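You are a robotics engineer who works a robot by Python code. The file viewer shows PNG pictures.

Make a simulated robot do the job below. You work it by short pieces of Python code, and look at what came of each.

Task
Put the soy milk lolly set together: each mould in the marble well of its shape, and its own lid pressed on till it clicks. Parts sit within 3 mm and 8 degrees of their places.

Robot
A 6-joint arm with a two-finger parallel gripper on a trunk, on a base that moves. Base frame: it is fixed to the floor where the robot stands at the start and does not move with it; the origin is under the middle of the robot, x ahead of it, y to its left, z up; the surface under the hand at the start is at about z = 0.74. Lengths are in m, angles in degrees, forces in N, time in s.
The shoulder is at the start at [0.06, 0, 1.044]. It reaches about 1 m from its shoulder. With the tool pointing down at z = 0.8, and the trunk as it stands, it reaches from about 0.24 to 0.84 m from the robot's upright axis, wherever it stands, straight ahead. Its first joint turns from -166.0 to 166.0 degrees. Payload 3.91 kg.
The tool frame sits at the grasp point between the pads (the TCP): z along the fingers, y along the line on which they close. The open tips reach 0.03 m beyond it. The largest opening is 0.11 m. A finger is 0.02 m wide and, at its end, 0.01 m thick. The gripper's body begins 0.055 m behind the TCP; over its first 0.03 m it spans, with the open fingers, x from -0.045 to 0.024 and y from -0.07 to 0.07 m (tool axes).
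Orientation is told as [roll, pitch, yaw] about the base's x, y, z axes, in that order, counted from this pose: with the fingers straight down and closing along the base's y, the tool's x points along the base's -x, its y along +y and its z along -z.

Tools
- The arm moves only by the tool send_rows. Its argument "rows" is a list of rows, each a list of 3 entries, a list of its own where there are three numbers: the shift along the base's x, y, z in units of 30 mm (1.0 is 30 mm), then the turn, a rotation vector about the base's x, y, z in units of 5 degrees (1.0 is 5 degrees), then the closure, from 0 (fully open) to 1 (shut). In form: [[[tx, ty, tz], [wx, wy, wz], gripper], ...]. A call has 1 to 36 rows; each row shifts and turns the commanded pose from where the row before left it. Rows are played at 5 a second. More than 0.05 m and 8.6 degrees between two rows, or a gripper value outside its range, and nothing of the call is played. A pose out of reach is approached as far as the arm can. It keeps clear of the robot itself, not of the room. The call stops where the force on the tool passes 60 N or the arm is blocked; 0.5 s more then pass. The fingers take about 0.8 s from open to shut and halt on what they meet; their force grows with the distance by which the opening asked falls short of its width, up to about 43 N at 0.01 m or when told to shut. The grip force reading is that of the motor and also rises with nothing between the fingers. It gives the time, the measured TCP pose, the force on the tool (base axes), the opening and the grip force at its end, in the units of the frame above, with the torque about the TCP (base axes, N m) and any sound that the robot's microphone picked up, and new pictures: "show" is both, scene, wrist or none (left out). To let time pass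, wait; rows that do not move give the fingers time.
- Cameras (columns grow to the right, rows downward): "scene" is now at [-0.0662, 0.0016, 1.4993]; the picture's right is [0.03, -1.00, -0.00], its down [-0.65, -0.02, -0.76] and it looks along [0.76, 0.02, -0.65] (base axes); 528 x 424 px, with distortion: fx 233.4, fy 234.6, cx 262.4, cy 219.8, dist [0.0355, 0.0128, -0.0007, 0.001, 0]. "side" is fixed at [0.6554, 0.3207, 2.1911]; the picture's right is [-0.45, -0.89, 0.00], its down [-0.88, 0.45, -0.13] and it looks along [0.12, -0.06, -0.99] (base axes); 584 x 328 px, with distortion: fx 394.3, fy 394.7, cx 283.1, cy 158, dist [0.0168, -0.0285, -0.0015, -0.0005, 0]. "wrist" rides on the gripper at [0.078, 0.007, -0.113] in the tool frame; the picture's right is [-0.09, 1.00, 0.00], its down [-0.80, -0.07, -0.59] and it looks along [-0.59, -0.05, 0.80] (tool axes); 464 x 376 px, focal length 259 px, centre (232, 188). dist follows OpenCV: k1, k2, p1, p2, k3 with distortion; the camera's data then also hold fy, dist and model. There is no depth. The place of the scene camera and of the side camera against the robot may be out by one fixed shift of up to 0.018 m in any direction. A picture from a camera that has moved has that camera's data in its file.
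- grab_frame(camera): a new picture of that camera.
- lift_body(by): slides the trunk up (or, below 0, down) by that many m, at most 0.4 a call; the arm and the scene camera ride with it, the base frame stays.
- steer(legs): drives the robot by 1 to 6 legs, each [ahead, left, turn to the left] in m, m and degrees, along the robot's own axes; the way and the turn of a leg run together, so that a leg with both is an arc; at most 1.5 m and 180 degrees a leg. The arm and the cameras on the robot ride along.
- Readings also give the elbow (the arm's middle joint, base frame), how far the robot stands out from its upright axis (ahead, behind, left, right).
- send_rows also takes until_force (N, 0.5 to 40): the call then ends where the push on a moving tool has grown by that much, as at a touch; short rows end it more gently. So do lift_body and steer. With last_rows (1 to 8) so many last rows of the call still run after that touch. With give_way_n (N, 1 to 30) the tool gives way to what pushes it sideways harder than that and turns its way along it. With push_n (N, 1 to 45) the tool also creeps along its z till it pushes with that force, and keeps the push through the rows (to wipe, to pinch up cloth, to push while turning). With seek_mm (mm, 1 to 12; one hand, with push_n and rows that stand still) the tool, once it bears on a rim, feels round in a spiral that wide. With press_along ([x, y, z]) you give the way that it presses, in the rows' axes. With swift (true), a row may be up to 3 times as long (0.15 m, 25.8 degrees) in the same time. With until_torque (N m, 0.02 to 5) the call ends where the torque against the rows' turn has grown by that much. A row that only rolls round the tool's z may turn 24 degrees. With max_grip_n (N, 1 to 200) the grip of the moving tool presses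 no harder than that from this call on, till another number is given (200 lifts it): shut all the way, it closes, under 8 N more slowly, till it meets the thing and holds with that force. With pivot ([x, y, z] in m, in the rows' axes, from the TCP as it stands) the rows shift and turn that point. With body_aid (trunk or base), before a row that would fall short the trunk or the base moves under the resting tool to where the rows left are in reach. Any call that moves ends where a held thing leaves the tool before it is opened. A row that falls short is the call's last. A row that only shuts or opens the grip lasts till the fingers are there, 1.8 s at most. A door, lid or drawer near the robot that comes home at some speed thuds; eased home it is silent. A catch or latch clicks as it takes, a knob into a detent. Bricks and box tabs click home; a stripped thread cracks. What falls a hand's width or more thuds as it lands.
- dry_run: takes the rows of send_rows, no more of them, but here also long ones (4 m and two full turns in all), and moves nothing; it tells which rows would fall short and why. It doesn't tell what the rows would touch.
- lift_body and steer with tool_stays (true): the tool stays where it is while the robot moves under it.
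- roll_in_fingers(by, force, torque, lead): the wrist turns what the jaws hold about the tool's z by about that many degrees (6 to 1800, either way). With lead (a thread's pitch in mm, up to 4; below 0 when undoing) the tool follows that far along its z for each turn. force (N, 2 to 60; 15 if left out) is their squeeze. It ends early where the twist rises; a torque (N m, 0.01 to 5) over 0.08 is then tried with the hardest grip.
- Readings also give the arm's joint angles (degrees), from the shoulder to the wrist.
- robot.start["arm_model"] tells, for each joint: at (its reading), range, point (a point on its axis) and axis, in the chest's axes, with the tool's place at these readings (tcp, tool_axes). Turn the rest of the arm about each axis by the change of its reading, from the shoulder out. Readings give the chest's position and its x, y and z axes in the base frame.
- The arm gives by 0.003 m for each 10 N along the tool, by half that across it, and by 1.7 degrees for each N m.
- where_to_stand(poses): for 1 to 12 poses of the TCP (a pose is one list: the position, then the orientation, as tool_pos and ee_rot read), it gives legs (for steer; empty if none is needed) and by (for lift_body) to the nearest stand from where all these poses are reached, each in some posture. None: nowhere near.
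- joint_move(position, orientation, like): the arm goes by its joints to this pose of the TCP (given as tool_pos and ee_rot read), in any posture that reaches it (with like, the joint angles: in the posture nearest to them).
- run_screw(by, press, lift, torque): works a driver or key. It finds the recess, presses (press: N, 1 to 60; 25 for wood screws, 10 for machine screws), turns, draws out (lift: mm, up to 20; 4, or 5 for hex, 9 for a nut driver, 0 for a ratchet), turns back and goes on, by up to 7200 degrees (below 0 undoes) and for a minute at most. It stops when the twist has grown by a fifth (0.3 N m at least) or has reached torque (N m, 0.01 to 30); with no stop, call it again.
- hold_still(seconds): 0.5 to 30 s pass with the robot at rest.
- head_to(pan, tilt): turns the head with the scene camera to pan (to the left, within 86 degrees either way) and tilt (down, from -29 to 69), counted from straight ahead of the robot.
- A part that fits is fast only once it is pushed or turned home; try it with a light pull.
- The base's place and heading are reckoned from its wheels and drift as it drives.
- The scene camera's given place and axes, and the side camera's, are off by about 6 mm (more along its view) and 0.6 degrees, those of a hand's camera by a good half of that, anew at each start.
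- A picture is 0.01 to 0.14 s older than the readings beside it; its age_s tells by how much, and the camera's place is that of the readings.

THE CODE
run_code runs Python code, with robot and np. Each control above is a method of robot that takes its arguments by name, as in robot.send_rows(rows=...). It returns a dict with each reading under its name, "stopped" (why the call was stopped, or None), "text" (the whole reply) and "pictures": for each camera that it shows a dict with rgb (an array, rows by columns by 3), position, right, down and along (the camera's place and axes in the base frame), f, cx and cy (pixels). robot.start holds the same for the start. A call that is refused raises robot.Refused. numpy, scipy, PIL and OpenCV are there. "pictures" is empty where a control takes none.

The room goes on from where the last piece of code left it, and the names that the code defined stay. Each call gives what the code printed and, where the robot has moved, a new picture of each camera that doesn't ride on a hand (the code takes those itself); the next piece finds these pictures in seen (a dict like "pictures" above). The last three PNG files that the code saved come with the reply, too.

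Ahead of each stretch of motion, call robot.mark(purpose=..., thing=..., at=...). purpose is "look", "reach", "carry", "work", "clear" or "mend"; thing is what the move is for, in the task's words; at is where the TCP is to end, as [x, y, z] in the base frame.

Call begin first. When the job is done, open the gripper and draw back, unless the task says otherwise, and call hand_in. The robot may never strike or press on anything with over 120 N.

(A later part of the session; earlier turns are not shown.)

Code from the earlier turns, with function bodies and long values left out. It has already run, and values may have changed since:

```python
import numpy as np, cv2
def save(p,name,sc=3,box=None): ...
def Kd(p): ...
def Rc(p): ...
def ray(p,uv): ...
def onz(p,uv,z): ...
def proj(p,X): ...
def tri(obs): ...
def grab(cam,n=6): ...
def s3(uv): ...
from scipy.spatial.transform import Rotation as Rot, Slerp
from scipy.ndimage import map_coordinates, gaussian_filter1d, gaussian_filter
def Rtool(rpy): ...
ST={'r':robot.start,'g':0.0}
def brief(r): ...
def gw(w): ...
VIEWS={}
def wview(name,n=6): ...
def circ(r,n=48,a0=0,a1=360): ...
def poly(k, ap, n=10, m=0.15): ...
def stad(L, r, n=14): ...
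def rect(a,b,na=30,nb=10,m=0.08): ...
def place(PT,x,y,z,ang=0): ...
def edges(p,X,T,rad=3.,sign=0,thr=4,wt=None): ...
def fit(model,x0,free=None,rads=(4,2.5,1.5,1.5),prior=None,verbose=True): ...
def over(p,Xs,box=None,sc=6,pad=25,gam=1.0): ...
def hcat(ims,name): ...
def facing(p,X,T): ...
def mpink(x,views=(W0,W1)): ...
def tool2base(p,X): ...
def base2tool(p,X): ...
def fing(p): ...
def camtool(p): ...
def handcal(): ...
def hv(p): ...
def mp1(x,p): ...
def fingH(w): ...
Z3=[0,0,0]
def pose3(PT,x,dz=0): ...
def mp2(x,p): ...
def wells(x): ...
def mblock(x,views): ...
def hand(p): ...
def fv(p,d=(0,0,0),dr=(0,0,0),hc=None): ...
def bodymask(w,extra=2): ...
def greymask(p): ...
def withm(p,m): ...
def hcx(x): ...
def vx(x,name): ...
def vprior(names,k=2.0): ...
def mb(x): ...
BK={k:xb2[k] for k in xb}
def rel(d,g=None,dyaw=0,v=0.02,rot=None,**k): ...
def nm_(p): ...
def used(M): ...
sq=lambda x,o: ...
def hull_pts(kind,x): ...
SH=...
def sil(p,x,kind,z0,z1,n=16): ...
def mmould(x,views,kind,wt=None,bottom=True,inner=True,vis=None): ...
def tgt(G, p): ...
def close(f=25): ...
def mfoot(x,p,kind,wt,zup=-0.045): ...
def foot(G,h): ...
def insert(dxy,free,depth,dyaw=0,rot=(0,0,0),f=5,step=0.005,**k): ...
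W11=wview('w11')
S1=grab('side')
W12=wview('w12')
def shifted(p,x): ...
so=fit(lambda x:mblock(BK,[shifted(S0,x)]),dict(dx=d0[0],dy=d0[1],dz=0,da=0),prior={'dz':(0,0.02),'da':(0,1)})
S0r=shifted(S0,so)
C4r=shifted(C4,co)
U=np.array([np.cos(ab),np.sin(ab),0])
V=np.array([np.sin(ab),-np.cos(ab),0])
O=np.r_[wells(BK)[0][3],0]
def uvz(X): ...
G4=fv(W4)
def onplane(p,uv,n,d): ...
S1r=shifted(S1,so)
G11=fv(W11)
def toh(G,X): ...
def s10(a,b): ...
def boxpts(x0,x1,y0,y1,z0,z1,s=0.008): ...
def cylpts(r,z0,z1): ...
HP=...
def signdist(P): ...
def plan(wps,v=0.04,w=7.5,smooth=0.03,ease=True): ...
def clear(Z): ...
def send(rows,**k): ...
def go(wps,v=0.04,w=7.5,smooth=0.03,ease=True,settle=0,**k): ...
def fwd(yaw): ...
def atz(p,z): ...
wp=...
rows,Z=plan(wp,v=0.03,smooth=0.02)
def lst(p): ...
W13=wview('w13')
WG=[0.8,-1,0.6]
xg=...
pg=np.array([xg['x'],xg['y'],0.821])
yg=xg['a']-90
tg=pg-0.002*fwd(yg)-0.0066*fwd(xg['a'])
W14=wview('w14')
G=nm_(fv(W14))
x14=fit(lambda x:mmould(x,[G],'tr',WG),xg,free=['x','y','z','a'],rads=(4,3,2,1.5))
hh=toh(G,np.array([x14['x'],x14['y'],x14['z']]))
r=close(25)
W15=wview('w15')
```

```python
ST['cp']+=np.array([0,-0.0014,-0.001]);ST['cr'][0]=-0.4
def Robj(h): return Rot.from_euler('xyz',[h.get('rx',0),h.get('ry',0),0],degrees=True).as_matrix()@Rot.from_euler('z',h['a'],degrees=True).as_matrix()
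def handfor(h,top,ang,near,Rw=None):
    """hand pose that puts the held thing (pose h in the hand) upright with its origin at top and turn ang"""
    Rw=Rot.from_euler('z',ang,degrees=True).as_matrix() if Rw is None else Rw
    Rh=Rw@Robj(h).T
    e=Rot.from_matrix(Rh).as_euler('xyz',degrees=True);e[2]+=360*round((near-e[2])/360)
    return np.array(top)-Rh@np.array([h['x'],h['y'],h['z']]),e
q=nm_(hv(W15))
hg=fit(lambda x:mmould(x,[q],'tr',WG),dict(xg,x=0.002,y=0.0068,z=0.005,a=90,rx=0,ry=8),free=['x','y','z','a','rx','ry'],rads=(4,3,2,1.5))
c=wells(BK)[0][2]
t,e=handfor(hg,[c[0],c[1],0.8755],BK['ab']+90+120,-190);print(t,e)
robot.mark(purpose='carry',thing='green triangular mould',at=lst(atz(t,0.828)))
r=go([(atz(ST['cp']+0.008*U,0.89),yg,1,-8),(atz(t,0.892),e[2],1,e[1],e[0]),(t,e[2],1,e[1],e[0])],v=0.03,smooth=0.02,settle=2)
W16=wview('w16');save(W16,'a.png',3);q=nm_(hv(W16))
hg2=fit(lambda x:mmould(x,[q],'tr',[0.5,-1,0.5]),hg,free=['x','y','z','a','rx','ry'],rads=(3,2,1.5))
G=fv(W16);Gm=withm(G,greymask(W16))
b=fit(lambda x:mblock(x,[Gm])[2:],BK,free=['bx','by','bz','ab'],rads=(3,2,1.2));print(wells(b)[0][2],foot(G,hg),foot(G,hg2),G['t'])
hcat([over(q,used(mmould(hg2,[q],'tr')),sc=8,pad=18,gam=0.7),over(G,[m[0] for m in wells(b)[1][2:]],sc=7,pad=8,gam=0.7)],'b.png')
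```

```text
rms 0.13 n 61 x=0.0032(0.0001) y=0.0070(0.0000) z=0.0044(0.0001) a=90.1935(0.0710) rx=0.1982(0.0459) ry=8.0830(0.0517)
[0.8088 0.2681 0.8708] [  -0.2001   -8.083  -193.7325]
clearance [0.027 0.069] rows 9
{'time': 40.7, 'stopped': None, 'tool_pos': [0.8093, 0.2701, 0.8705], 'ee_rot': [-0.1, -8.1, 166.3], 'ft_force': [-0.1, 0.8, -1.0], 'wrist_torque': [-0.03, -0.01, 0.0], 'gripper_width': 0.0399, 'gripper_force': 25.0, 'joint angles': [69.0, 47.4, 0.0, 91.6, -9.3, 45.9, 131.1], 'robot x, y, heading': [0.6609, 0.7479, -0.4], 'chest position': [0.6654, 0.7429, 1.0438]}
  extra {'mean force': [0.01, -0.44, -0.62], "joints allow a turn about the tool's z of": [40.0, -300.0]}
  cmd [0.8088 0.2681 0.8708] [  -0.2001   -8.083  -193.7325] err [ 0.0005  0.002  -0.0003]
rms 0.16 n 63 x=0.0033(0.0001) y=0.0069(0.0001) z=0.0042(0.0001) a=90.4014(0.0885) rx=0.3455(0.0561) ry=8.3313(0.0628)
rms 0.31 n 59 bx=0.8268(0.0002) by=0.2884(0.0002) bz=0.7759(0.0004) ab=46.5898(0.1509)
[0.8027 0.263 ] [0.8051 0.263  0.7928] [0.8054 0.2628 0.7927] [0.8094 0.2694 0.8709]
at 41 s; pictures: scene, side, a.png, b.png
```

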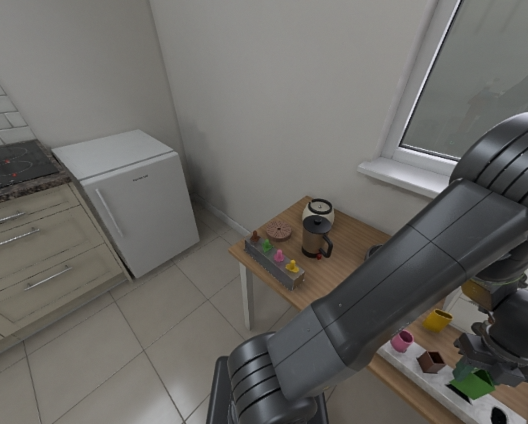

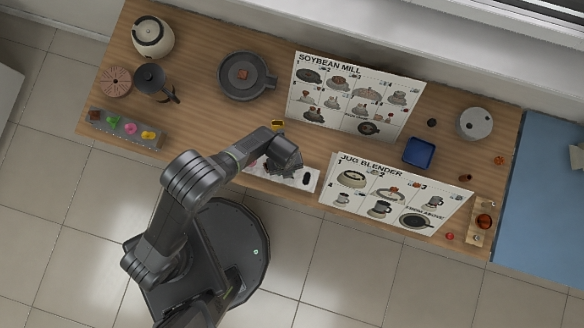

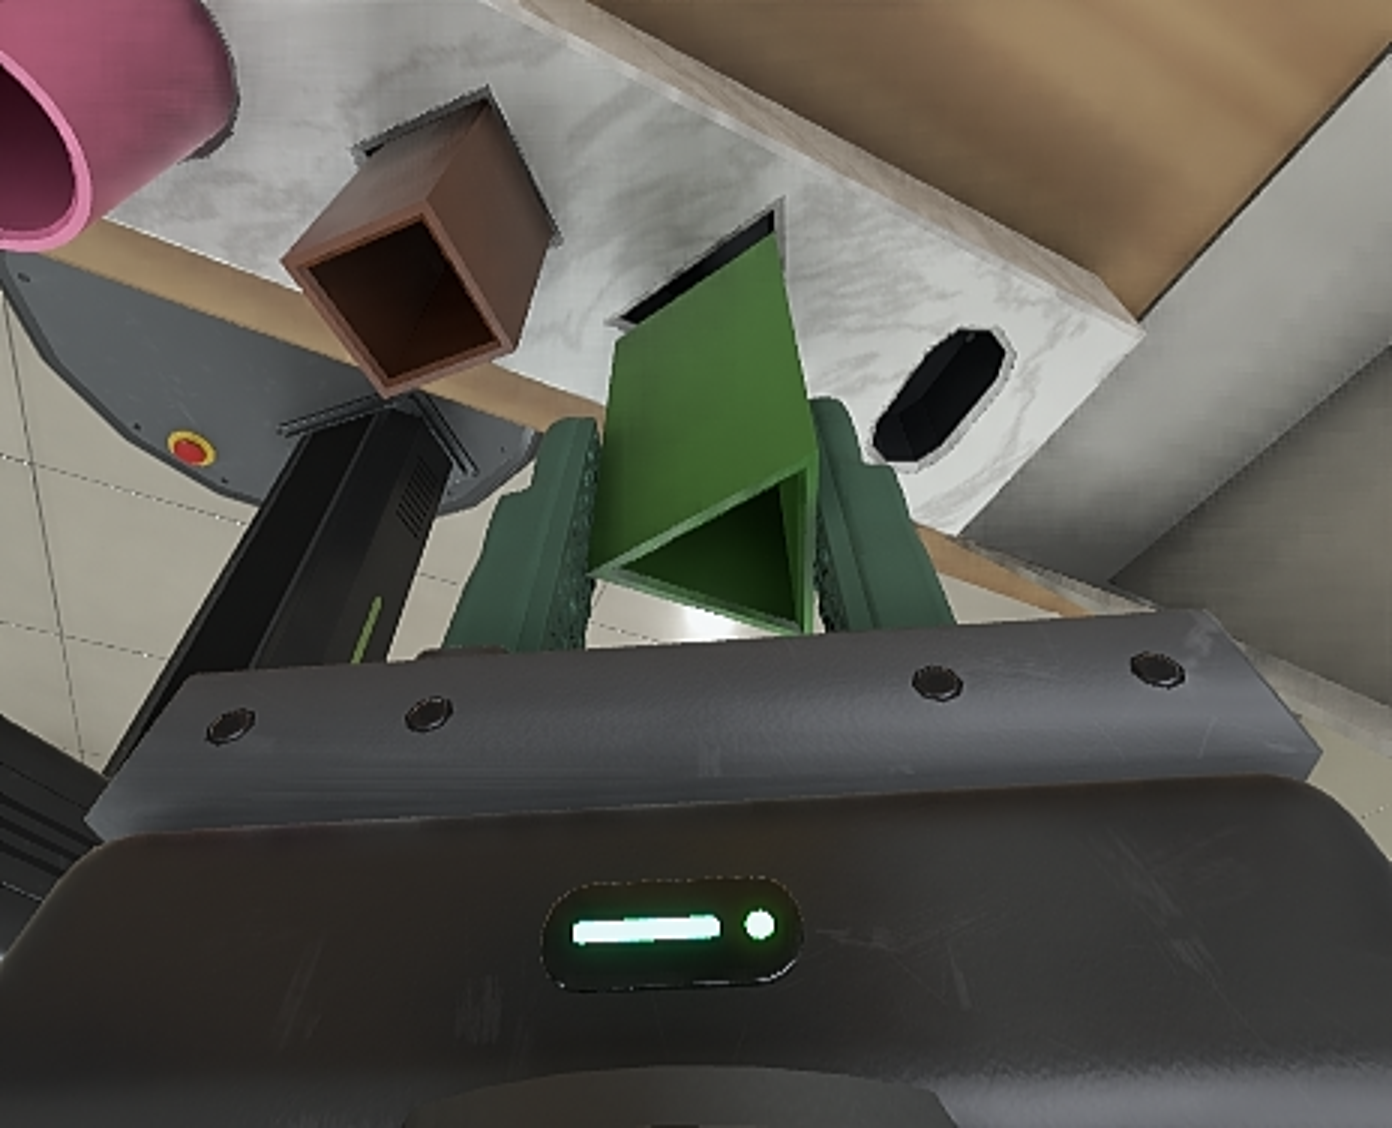

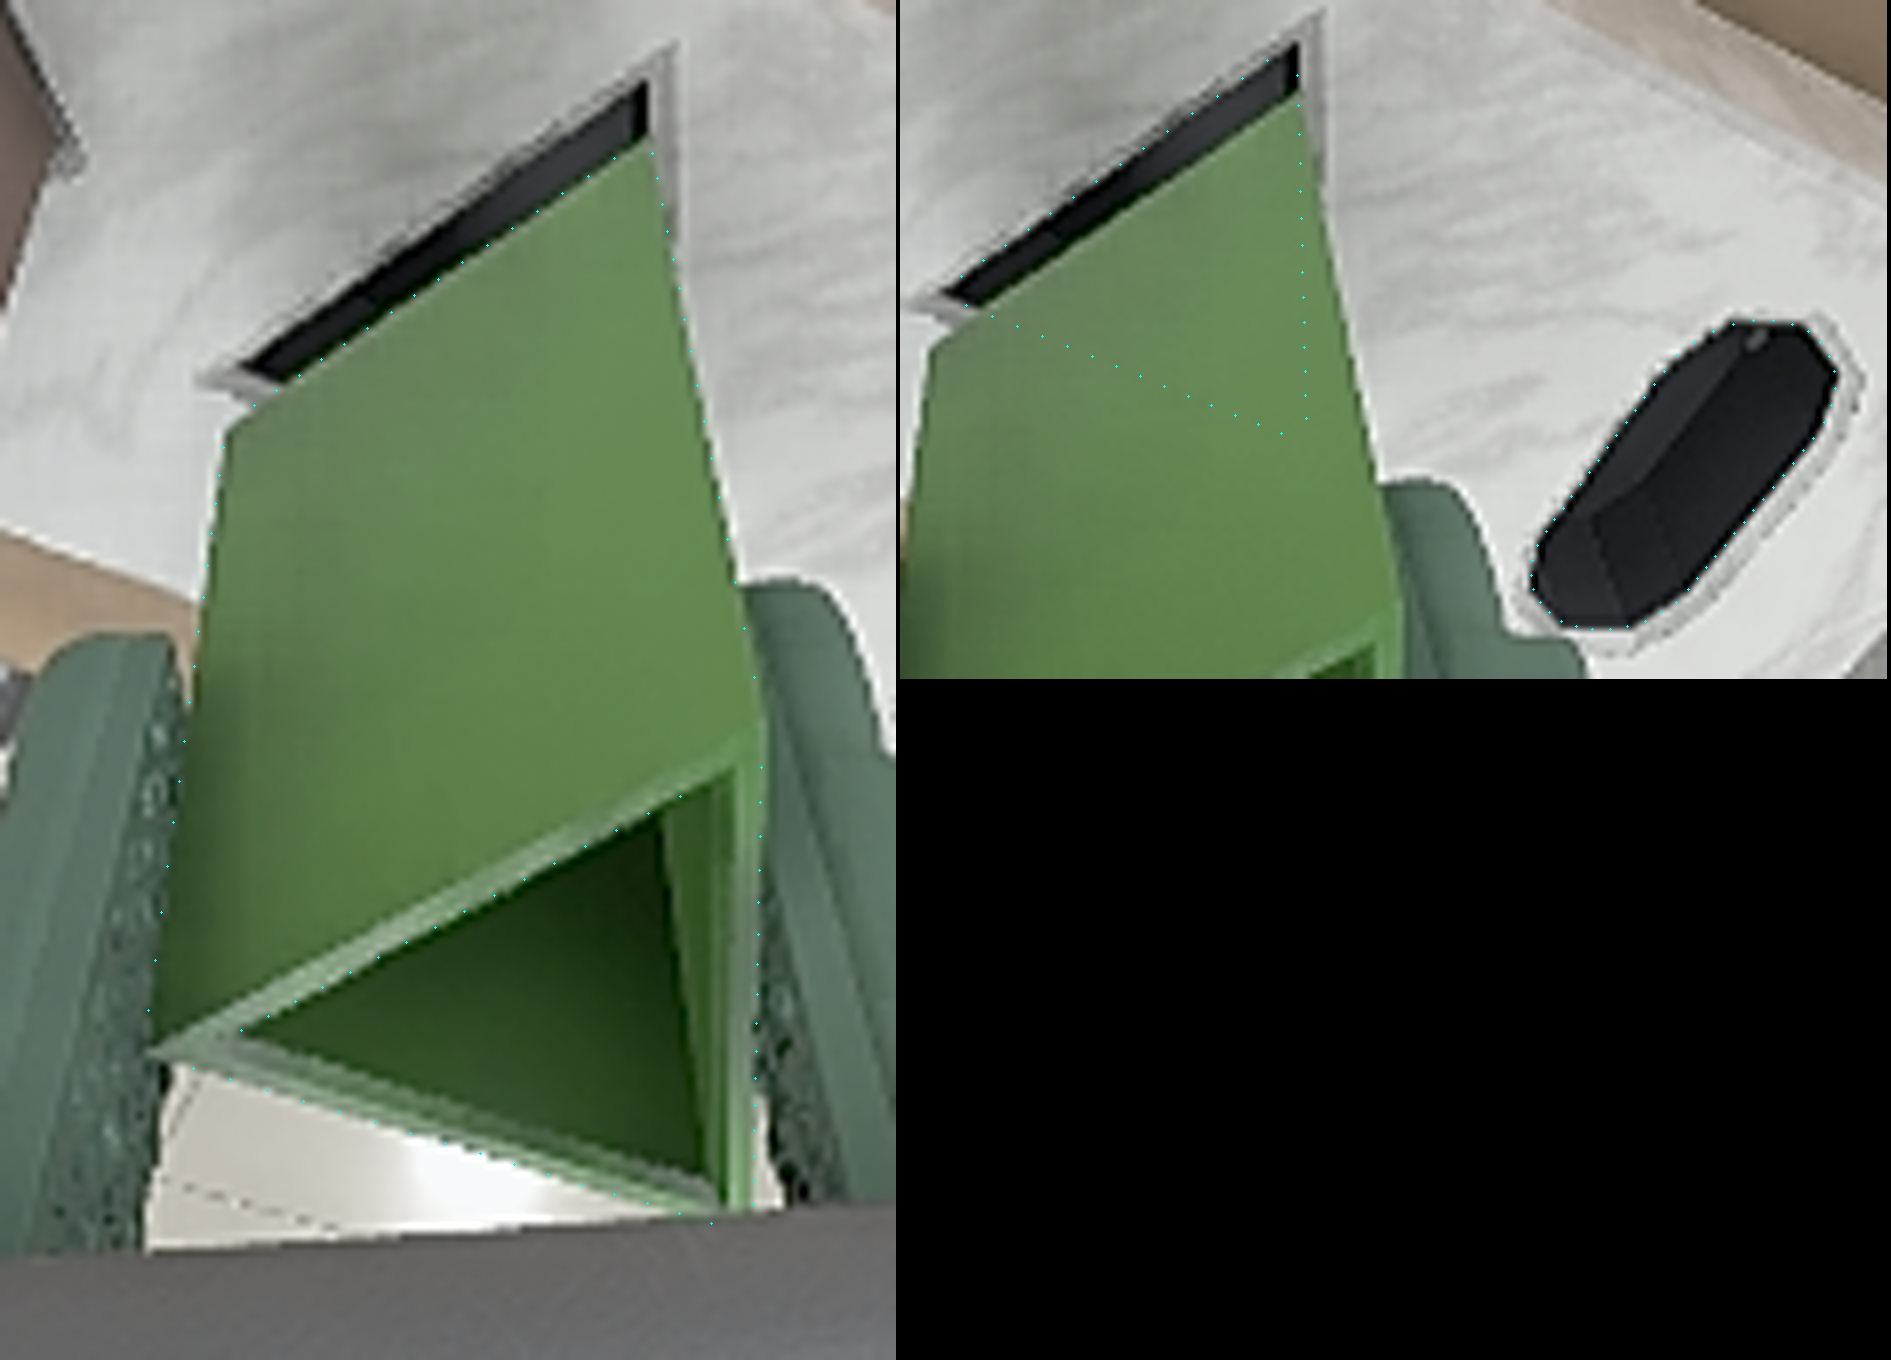

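```python
def insert(dxy,free,depth,dyaw=0,rot=(0,0,0),f=5,step=0.005,**k):
    g=ST['g'];n=max(1,int(round(free/step)))
    rv=np.array(rot,float)+[0,0,dyaw]
    rows=[[[dxy[0]/n/0.03,dxy[1]/n/0.03,-free/n/0.03],(rv/n/5).tolist(),g]]*n
    m=int(np.ceil(depth/step));rows+=[[[0,0,-depth/m/0.03],Z3,g]]*m
    r=send(rows,until_force=f,**k);brief(r);print('  err',np.array(r['tool_pos'])-ST['cp']);return r
r=insert([-0.0023,0.0],0.008,0.043,f=7,step=0.0045)
W17=wview('w17');save(W17,'a.png',3)
hcat([over(fv(VIEWS[n]),[wells(BK)[1][3][0][::14]],sc=10 if n!='w4' else 16,pad=14 if n!='w4' else 8,gam=0.45) for n in('w4','w16','w17')],'b.png')
```

```text
{'time': 43.6, 'stopped': "stopped in row 12: the force on the tool changed by as much as was asked; the commanded pose now lies on the row's line, as far along as the tool got", 'tool_pos': [0.8068, 0.269, 0.8279], 'ee_rot': [-0.1, -8.1, 166.3], 'ft_force': [0.5, -0.4, -0.3], 'wrist_torque': [0.0, 0.0, -0.02], 'gripper_width': 0.0399, 'gripper_force': 25.1, 'joint angles': [69.2, 52.3, 0.0, 92.1, -10.3, 40.6, 132.2], 'robot x, y, heading': [0.6609, 0.7479, -0.4], 'chest position': [0.6654, 0.7428, 1.0437]}
  extra {"joints allow a turn about the tool's z of": [40.0, -300.0], 'stopped in row 12': "the force on the tool changed by as much as was asked; the commanded pose now lies on the row's line, as far along as the tool got"}
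  err [0.0003 0.0009 0.    ]
at 44 s; pictures: scene, side, a.png
```

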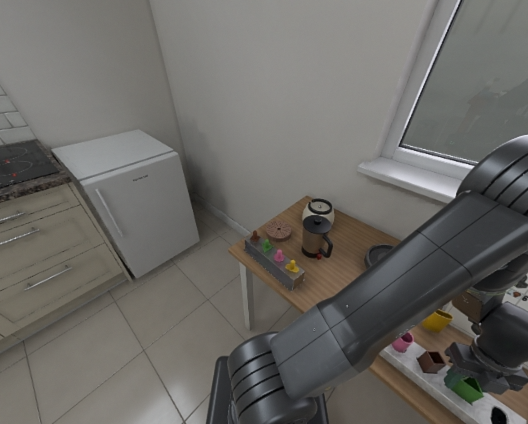

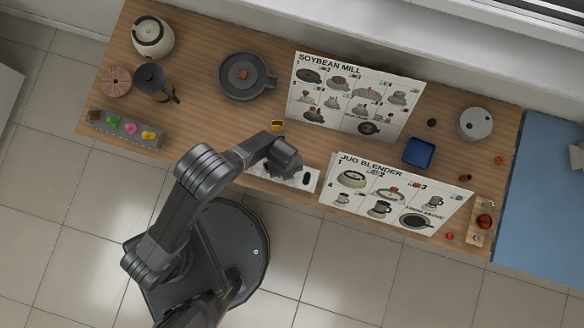

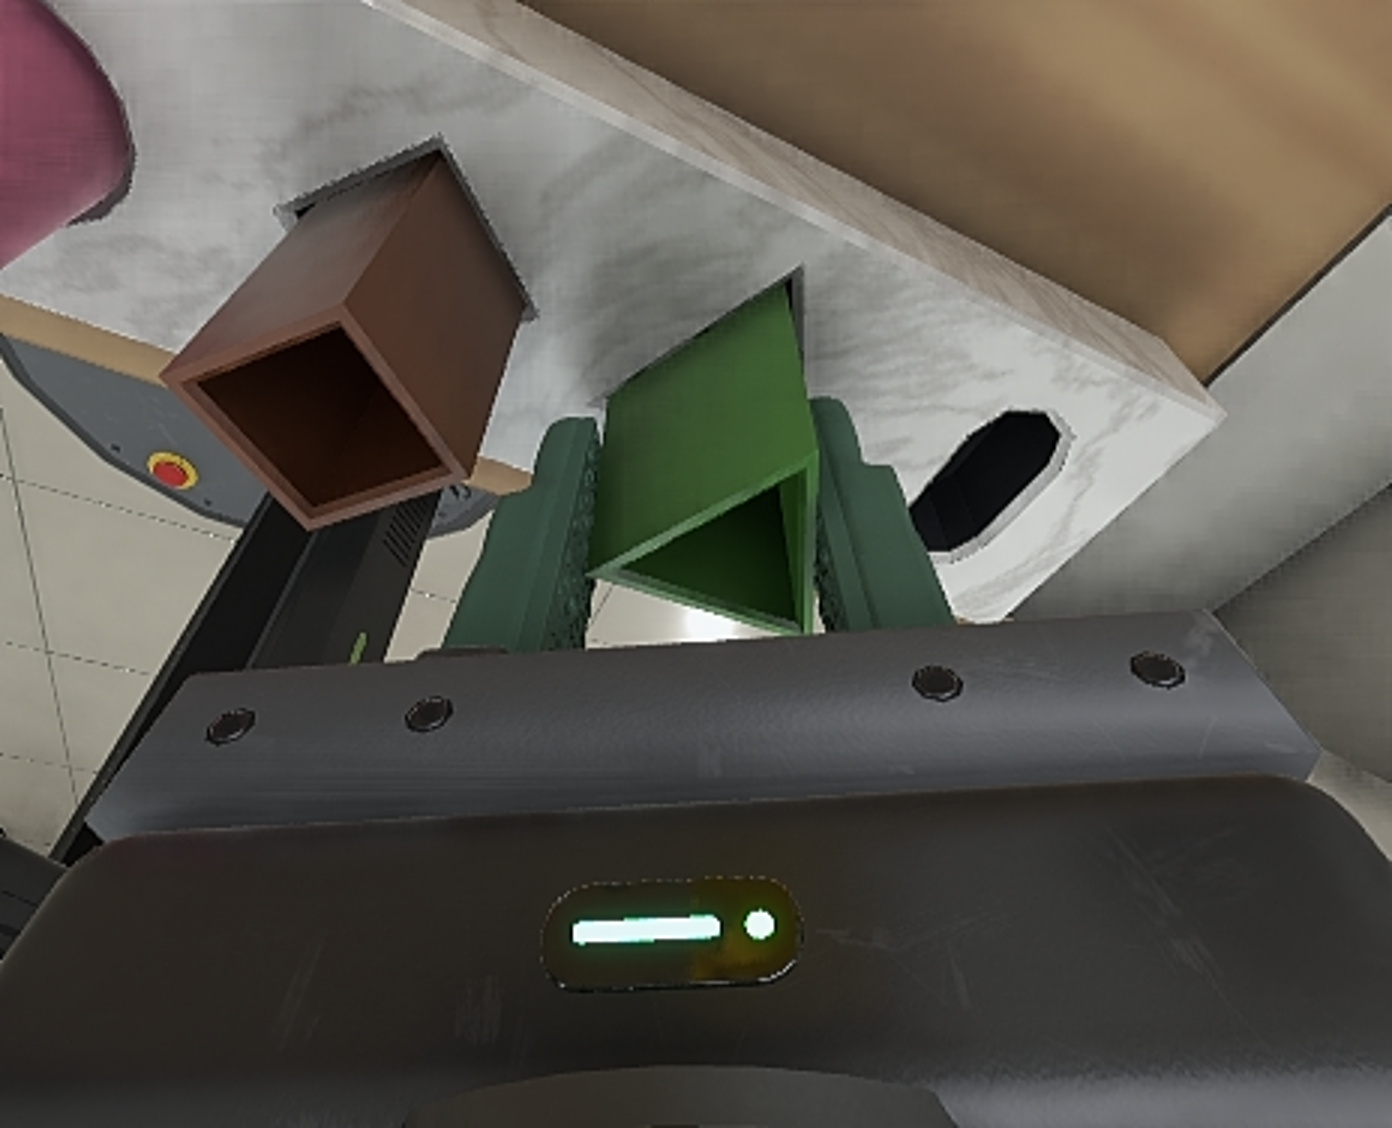

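```python
G16=fv(W16)
X,res=tri([(G4,(85+350/8-.5,15+890/8-.5)),(G16,s3((969,337)))]);print(uvz(X),res)
hcat([over(fv(VIEWS[n]),[wells(BK)[1][3][0][::14]],sc=7 if n!='w4' else 12,pad=10 if n!='w4' else 8,gam=0.45) for n in('w4','w16','w17')],'b.png')
xy=dict(x=0.976,y=0.2183,z=0.821,a=62.6-90,s=0.0107,L=0.0125,t=0.0023,h=0.0828)
WY=[-0.5,-0.5,1.2]
xy=fit(lambda x:mmould(x,[S0r,C4r],'ov',WY,inner=False),xy,free=['x','y','a','s','L'],rads=(2.5,2,1.5))
py=np.array([xy['x'],xy['y'],0.821]);yy=xy['a']-180
for pit in(0,-5):
    wp=[(atz(ST['cp'],0.885),ST['cr'][2],gw(0.056),-8),(atz(py,0.885),yy,gw(0.07),pit),(atz(py,0.817),yy,gw(0.07),pit)]
    rows,Z=plan(wp,v=0.03,smooth=0.02);print(clear(Z));print(robot.dry_run(rows=rows)['text'])
```

```text
[-0.0098  0.0106  0.7513] [0.0011, 0.0011]
rms 0.55 n 169 x=0.9750(0.0003) y=0.2185(0.0003) a=-28.2457(1.8158) s=0.0102(0.0005) L=0.0126(0.0006)
[[0.053 0.055 0.062 0.066 0.07  0.08  0.094 0.106 0.121 0.135 0.141 0.147
  0.15 ]
 [0.164 0.171 0.185 0.184 0.166 0.147 0.128 0.109 0.09  0.073 0.059 0.045
  0.038]]
every row is in reach
[[0.053 0.055 0.062 0.066 0.071 0.081 0.095 0.109 0.125 0.141 0.146 0.152
  0.156]
 [0.164 0.171 0.185 0.184 0.164 0.143 0.122 0.102 0.081 0.062 0.048 0.034
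  0.028]]
every row is in reach
at 44 s; pictures: scene, side, b.png
```

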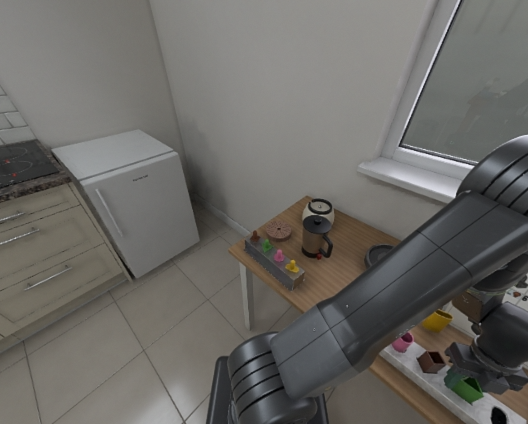

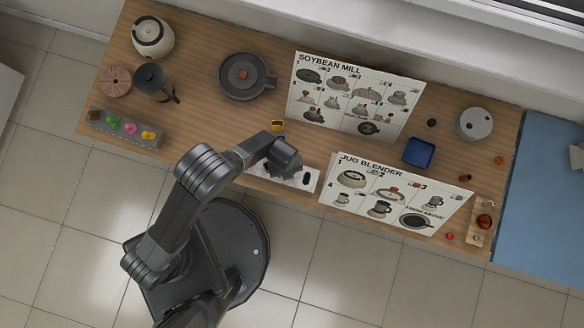

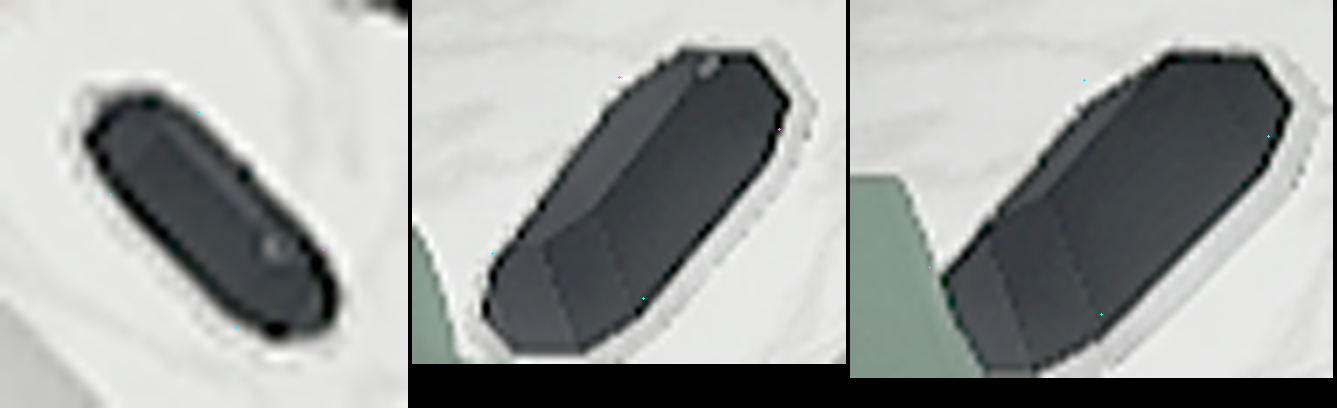

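```python
ST['cp']+=np.array([0.0002,0.0008,0])
robot.mark(purpose='clear',thing='green triangular mould',at=lst(atz(ST['cp'],0.885)))
r=send([[Z3,Z3,gw(0.056)]]);brief(r)
ty=py-0.001*fwd(yy)
robot.mark(purpose='reach',thing='yellow oval mould',at=lst(atz(ty,0.817)))
r=go([(atz(ST['cp'],0.888),ST['cr'][2],gw(0.056),-8),(atz(ty,0.888),yy,gw(0.068),-4),(atz(ty,0.864),yy,gw(0.068),-4)],v=0.035,smooth=0.02,settle=1)
W18=wview('w18');save(W18,'a.png',3);G=nm_(fv(W18))
xy=fit(lambda x:mmould(x,[G],'ov',WY),dict(xy,s=0.0107),free=['x','y','a','s','t','L'],rads=(7,5,3,2,1.5))
xy2=fit(lambda x:mmould(x,[G],'ov',WY),xy,free=['x','y','z','a','s','t','L'],rads=(3,2,1.5))
hcat([over(G,used(mmould(xy,[G],'ov')),sc=8,pad=8,gam=0.7)],'b.png');print(G['t'])
```

```text
{'time': 44.4, 'stopped': None, 'tool_pos': [0.8073, 0.2692, 0.8268], 'ee_rot': [-0.1, -8.1, 166.3], 'ft_force': [0.0, 0.1, 0.0], 'wrist_torque': [-0.01, 0.04, 0.02], 'gripper_width': 0.0556, 'gripper_force': 0.0, 'joint angles': [69.2, 52.4, 0.0, 92.1, -10.3, 40.5, 132.2], 'robot x, y, heading': [0.6609, 0.7479, -0.4], 'chest position': [0.6654, 0.7428, 1.0438]}
  extra {'mean force': [0.01, -0.11, 0.67], "joints allow a turn about the tool's z of": [40.0, -300.0]}
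clearance [0.054 0.052] rows 9
{'time': 47.1, 'stopped': None, 'tool_pos': [0.9757, 0.2182, 0.8645], 'ee_rot': [0.3, -4.0, 151.5], 'ft_force': [1.1, 0.1, -0.3], 'wrist_torque': [0.01, 0.04, 0.01], 'gripper_width': 0.0667, 'gripper_force': 0.1, 'joint angles': [56.9, 56.2, 0.0, 70.8, -2.6, 56.2, 152.7], 'robot x, y, heading': [0.6609, 0.7479, -0.4], 'chest position': [0.6659, 0.7433, 1.0444]}
  extra {"joints allow a turn about the tool's z of": [20.0, -320.0]}
  cmd [0.9758 0.2181 0.864 ] [   0.       -4.     -208.2457] err [-0.0001  0.0001  0.0005]
rms 0.39 n 108 x=0.9739(0.0001) y=0.2186(0.0001) a=-27.4940(0.3441) s=0.0111(0.0001) t=0.0025(0.0001) L=0.0121(0.0001)
rms 0.37 n 108 x=0.9716(0.0007) y=0.2200(0.0004) z=0.8156(0.0015) a=-27.4977(0.3275) s=0.0120(0.0003) t=0.0034(0.0003) L=0.0120(0.0001)
[0.977  0.218  0.8652]
at 47 s; pictures: scene, side, a.png, b.png
```

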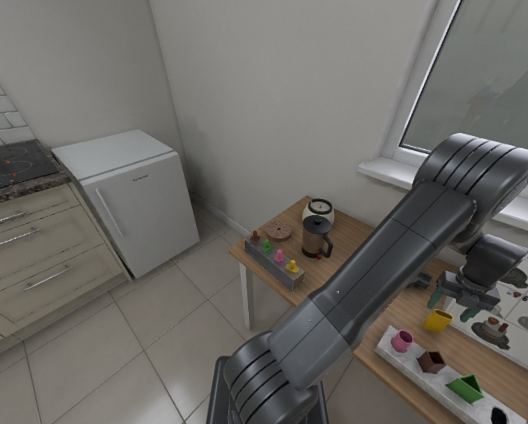

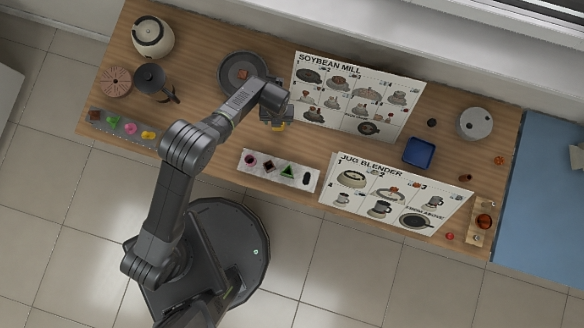

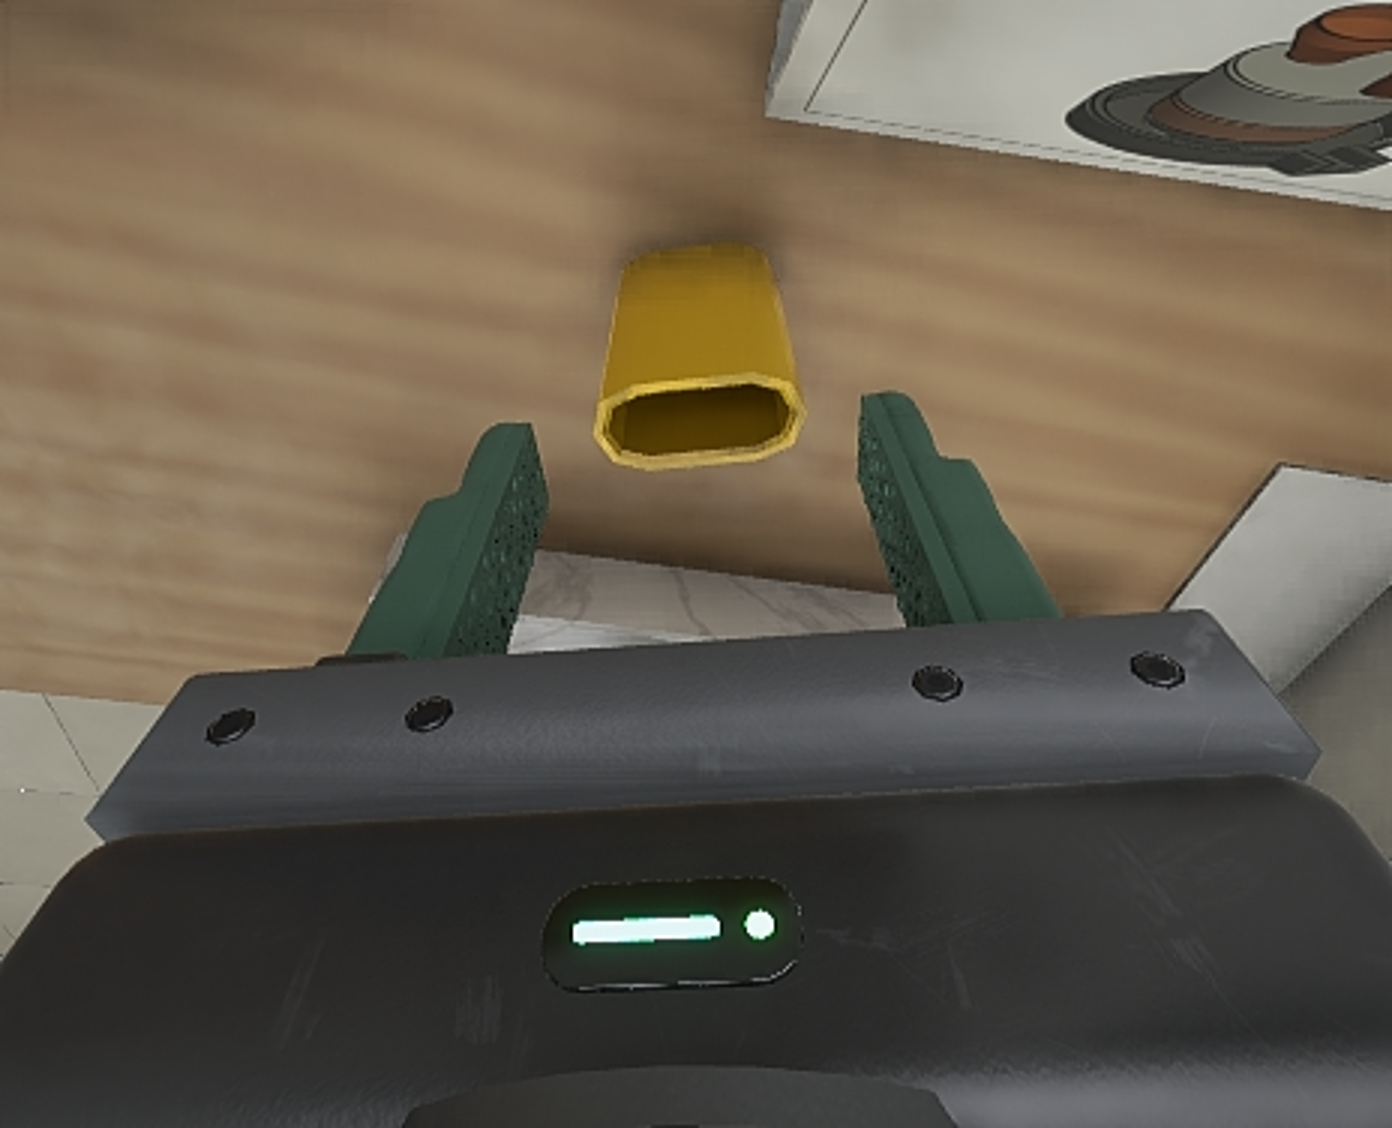

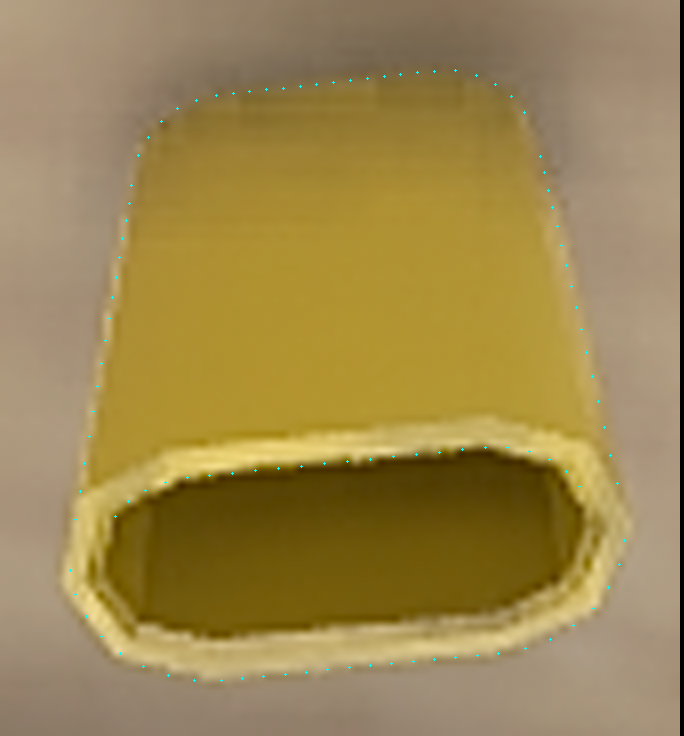

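```python
def ovverts(L,r,o=0):
    Vt=np.array([sg*np.array([r*np.cos(a),L+r*np.sin(a)]) for sg in(1,-1) for a in np.linspace(0,np.pi,5)])
    if o:
        E=np.roll(Vt,-1,0)-Vt;E/=np.linalg.norm(E,axis=1)[:,None];N=np.c_[E[:,1],-E[:,0]];Np=np.roll(N,1,0)
        Vt=Vt+o*(N+Np)/(1+(N*Np).sum(1))[:,None]
    return Vt
def ovpoly(L,r,o=0):
    Vt=ovverts(L,r,o);P=[];T=[]
    for i in range(10):
        a,b=Vt[i],Vt[(i+1)%10];n=12 if i in(4,9) else 4
        for s in (np.arange(n)+.5)/n: P.append(a+(b-a)*s);T.append((b-a)/np.linalg.norm(b-a))
    return np.array(P),np.array(T)
SH['ov']=lambda x,o:ovpoly(x['L'],x['s'],o)
_hp=hull_pts
def hull_pts(kind,x): return ovverts(x['L'],x['s']) if kind=='ov' else _hp(kind,x)
def stad(L,r,n=0): return ovpoly(L,r)
b=fit(lambda x:mblock(x,[withm(fv(VIEWS[n]),greymask(VIEWS[n])) for n in('w15',)])[3:],BK,free=['bx','by','wL','wo'],rads=(4,3,2,1.2))
b=fit(lambda x:mblock(x,[withm(fv(VIEWS[n]),greymask(VIEWS[n])) for n in('w16',)])[3:],BK,free=['bx','by','wL','wo'],rads=(4,3,2,1.2))
BK['wL']=b['wL'];BK['wo']=b['wo']
xy=fit(lambda x:mmould(x,[G],'ov',WY),xy,free=['x','y','a','s','t','L'],rads=(3,2,1.5))
py=np.array([xy['x'],xy['y'],0.821]);yy=xy['a']-180
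ty=py-0.001*fwd(yy)-0.7*(G['t']-ST['cp'])
r=go([(atz(ty,0.816),yy,gw(0.060),-4,-0.2)],v=0.02)
W19=wview('w19');G=nm_(fv(W19))
x19=fit(lambda x:mmould(x,[G],'ov',WY),xy,free=['x','y','z','a'],rads=(4,3,2,1.5))
hh=toh(G,np.array([x19['x'],x19['y'],x19['z']]));print(hh)
assert abs(hh[1])<0.0025 and abs(hh[0]-0.001)<0.003
r=close(20)
W20=wview('w20');q=nm_(hv(W20))
hy=fit(lambda x:mmould(x,[q],'ov',WY),dict(xy,x=hh[0],y=0,z=hh[2],a=0,rx=0,ry=4),free=['x','y','z','a','rx','ry'],rads=(4,3,2,1.5))
hcat([over(q,used(mmould(hy,[q],'ov')),sc=8,pad=8,gam=0.7)],'b.png')
```

```text
rms 0.10 n 45 bx=0.8250(0.0000) by=0.2871(0.0000) wL=0.0130(0.0000) wo=0.0117(0.0000)
rms 0.11 n 46 bx=0.8258(0.0001) by=0.2881(0.0000) wL=0.0131(0.0001) wo=0.0118(0.0000)
rms 0.28 n 104 x=0.9739(0.0000) y=0.2187(0.0000) a=-27.3110(0.1952) s=0.0112(0.0001) t=0.0023(0.0001) L=0.0126(0.0001)
clearance [0.145 0.03 ] rows 4
{'time': 48.3, 'stopped': None, 'tool_pos': [0.9731, 0.2187, 0.8158], 'ee_rot': [-0.1, -3.8, 152.6], 'ft_force': [-0.9, 0.8, 0.3], 'wrist_torque': [0.0, -0.01, -0.04], 'gripper_width': 0.0597, 'gripper_force': 0.0, 'joint angles': [57.3, 60.7, 0.0, 71.1, -2.3, 51.3, 151.4], 'robot x, y, heading': [0.6609, 0.7479, -0.4], 'chest position': [0.6659, 0.7432, 1.0444]}
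  extra {"joints allow a turn about the tool's z of": [20.0, -320.0]}
  cmd [0.974  0.2183 0.816 ] [  -0.2     -4.    -207.311] err [-0.0009  0.0004 -0.0002]
rms 0.44 n 101 x=0.9741(0.0001) y=0.2189(0.0001) z=0.8208(0.0002) a=-26.9928(0.3498)
[-0.0001 -0.0006  0.0047]
{'time': 49.8, 'stopped': None, 'tool_pos': [0.9732, 0.2183, 0.8163], 'ee_rot': [-0.3, -4.0, 152.5], 'ft_force': [0.4, 0.3, -0.6], 'wrist_torque': [0.0, 0.02, 0.0], 'gripper_width': 0.0473, 'gripper_force': 20.4, 'joint angles': [57.3, 60.8, 0.0, 70.9, -2.3, 51.8, 151.4], 'robot x, y, heading': [0.6609, 0.7479, -0.4], 'chest position': [0.6659, 0.7432, 1.0444]}
  extra {'mean force': [0.17, -0.06, 0.06], "joints allow a turn about the tool's z of": [20.0, -320.0]}
rms 0.24 n 78 x=-0.0014(0.0001) y=0.0001(0.0000) z=0.0059(0.0002) a=0.2559(0.1528) rx=0.2726(0.0473) ry=3.1863(0.0675)
at 50 s; pictures: scene, side, b.png
```

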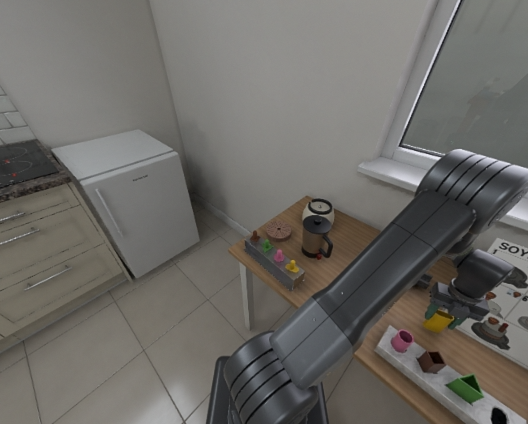

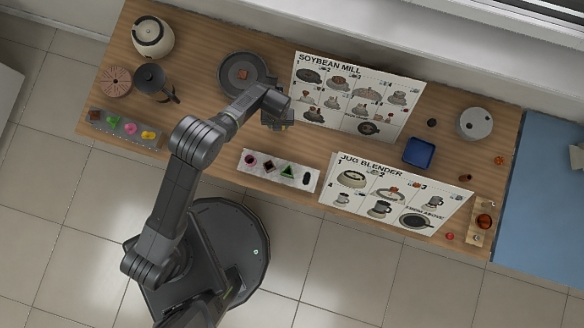

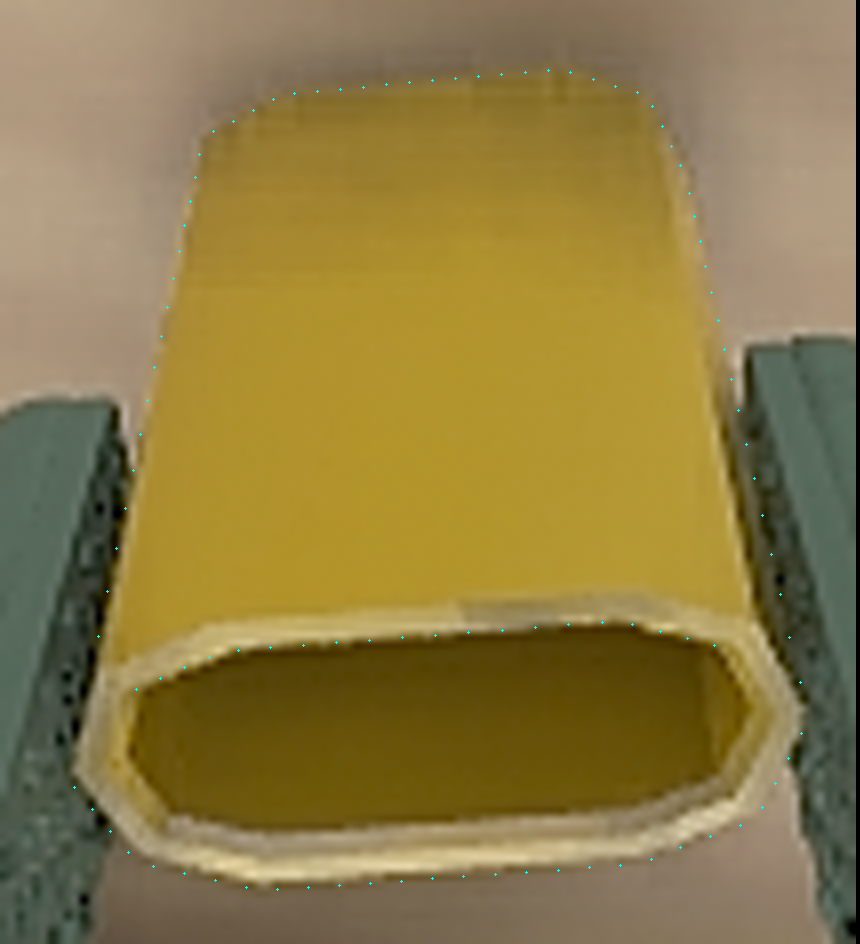

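```python
hy=fit(lambda x:mmould(x,[q],'ov',WY),dict(hy,z=0.0048,ry=4.0,rx=0.3,x=-0.0003),free=['x','y','a'],rads=(2,1.5))
c=np.array([0.7545,0.2112])
t,e=handfor(hy,[c[0],c[1],0.8755],BK['ab']+180,-133);print(t,e)
robot.mark(purpose='carry',thing='yellow oval mould',at=lst(atz(t,0.828)))
r=go([(atz(ST['cp'],0.865),yy,1,-4),(atz(O+0.03*U+0.085*V,0.895),e[2]-8,1,e[1],e[0]),(atz(t,0.892),e[2],1,e[1],e[0]),(t,e[2],1,e[1],e[0])],v=0.03,smooth=0.025,settle=2)
W21=wview('w21');save(W21,'a.png',3);q=nm_(hv(W21))
WY2=[-0.5,-0.5,1.0]
hy2=fit(lambda x:mmould(x,[q],'ov',WY2),hy,free=['x','y','a','rx','ry'],rads=(4,3,2,1.5))
G=fv(W21);Gm=withm(G,greymask(W21))
b=fit(lambda x:mblock(x,[Gm])[3:],dict(BK,bx=0.8265,bz=0.7755),free=['bx','by'],rads=(3,2,1.2));print(wells(b)[0][3],foot(G,hy),foot(G,hy2),G['t'])
hcat([over(q,used(mmould(hy2,[q],'ov')),sc=6,pad=18,gam=0.7),over(G,[m[0] for m in wells(b)[1][3:]],sc=9,pad=8,gam=0.7)],'b.png')
```

```text
rms 0.52 n 78 x=-0.0004(0.0001) y=0.0001(0.0000) a=0.3920(0.4450)
[0.7539 0.2108 0.8707] [  -0.3007   -3.9999 -133.9382]
clearance [0.017 0.03 ] rows 16
{'time': 54.3, 'stopped': None, 'tool_pos': [0.7554, 0.2109, 0.8717], 'ee_rot': [-0.5, -3.9, -134.2], 'ft_force': [-0.5, 0.6, 0.2], 'wrist_torque': [0.02, -0.01, 0.03], 'gripper_width': 0.0475, 'gripper_force': 20.9, 'joint angles': [78.0, 49.7, 0.0, 85.0, -5.1, 43.5, 59.5], 'robot x, y, heading': [0.6609, 0.7479, -0.4], 'chest position': [0.6643, 0.7417, 1.0442]}
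  extra {'mean force': [0.02, -0.07, -0.16], "joints allow a turn about the tool's z of": [110.0, -230.0]}
  cmd [0.7539 0.2108 0.8707] [  -0.3007   -3.9999 -133.9382] err [0.0015 0.0001 0.001 ]
rms 0.30 n 79 x=-0.0010(0.0000) y=0.0003(0.0001) a=0.4834(0.2280) rx=0.1295(0.1193) ry=3.6049(0.0516)
rms 0.18 n 25 bx=0.8275(0.0001) by=0.2867(0.0001)
[0.7552 0.2106] [0.7557 0.2112 0.7931] [0.7557 0.2113 0.7931] [0.7553 0.2105 0.8711]
at 54 s; pictures: scene, side, a.png, b.png
```

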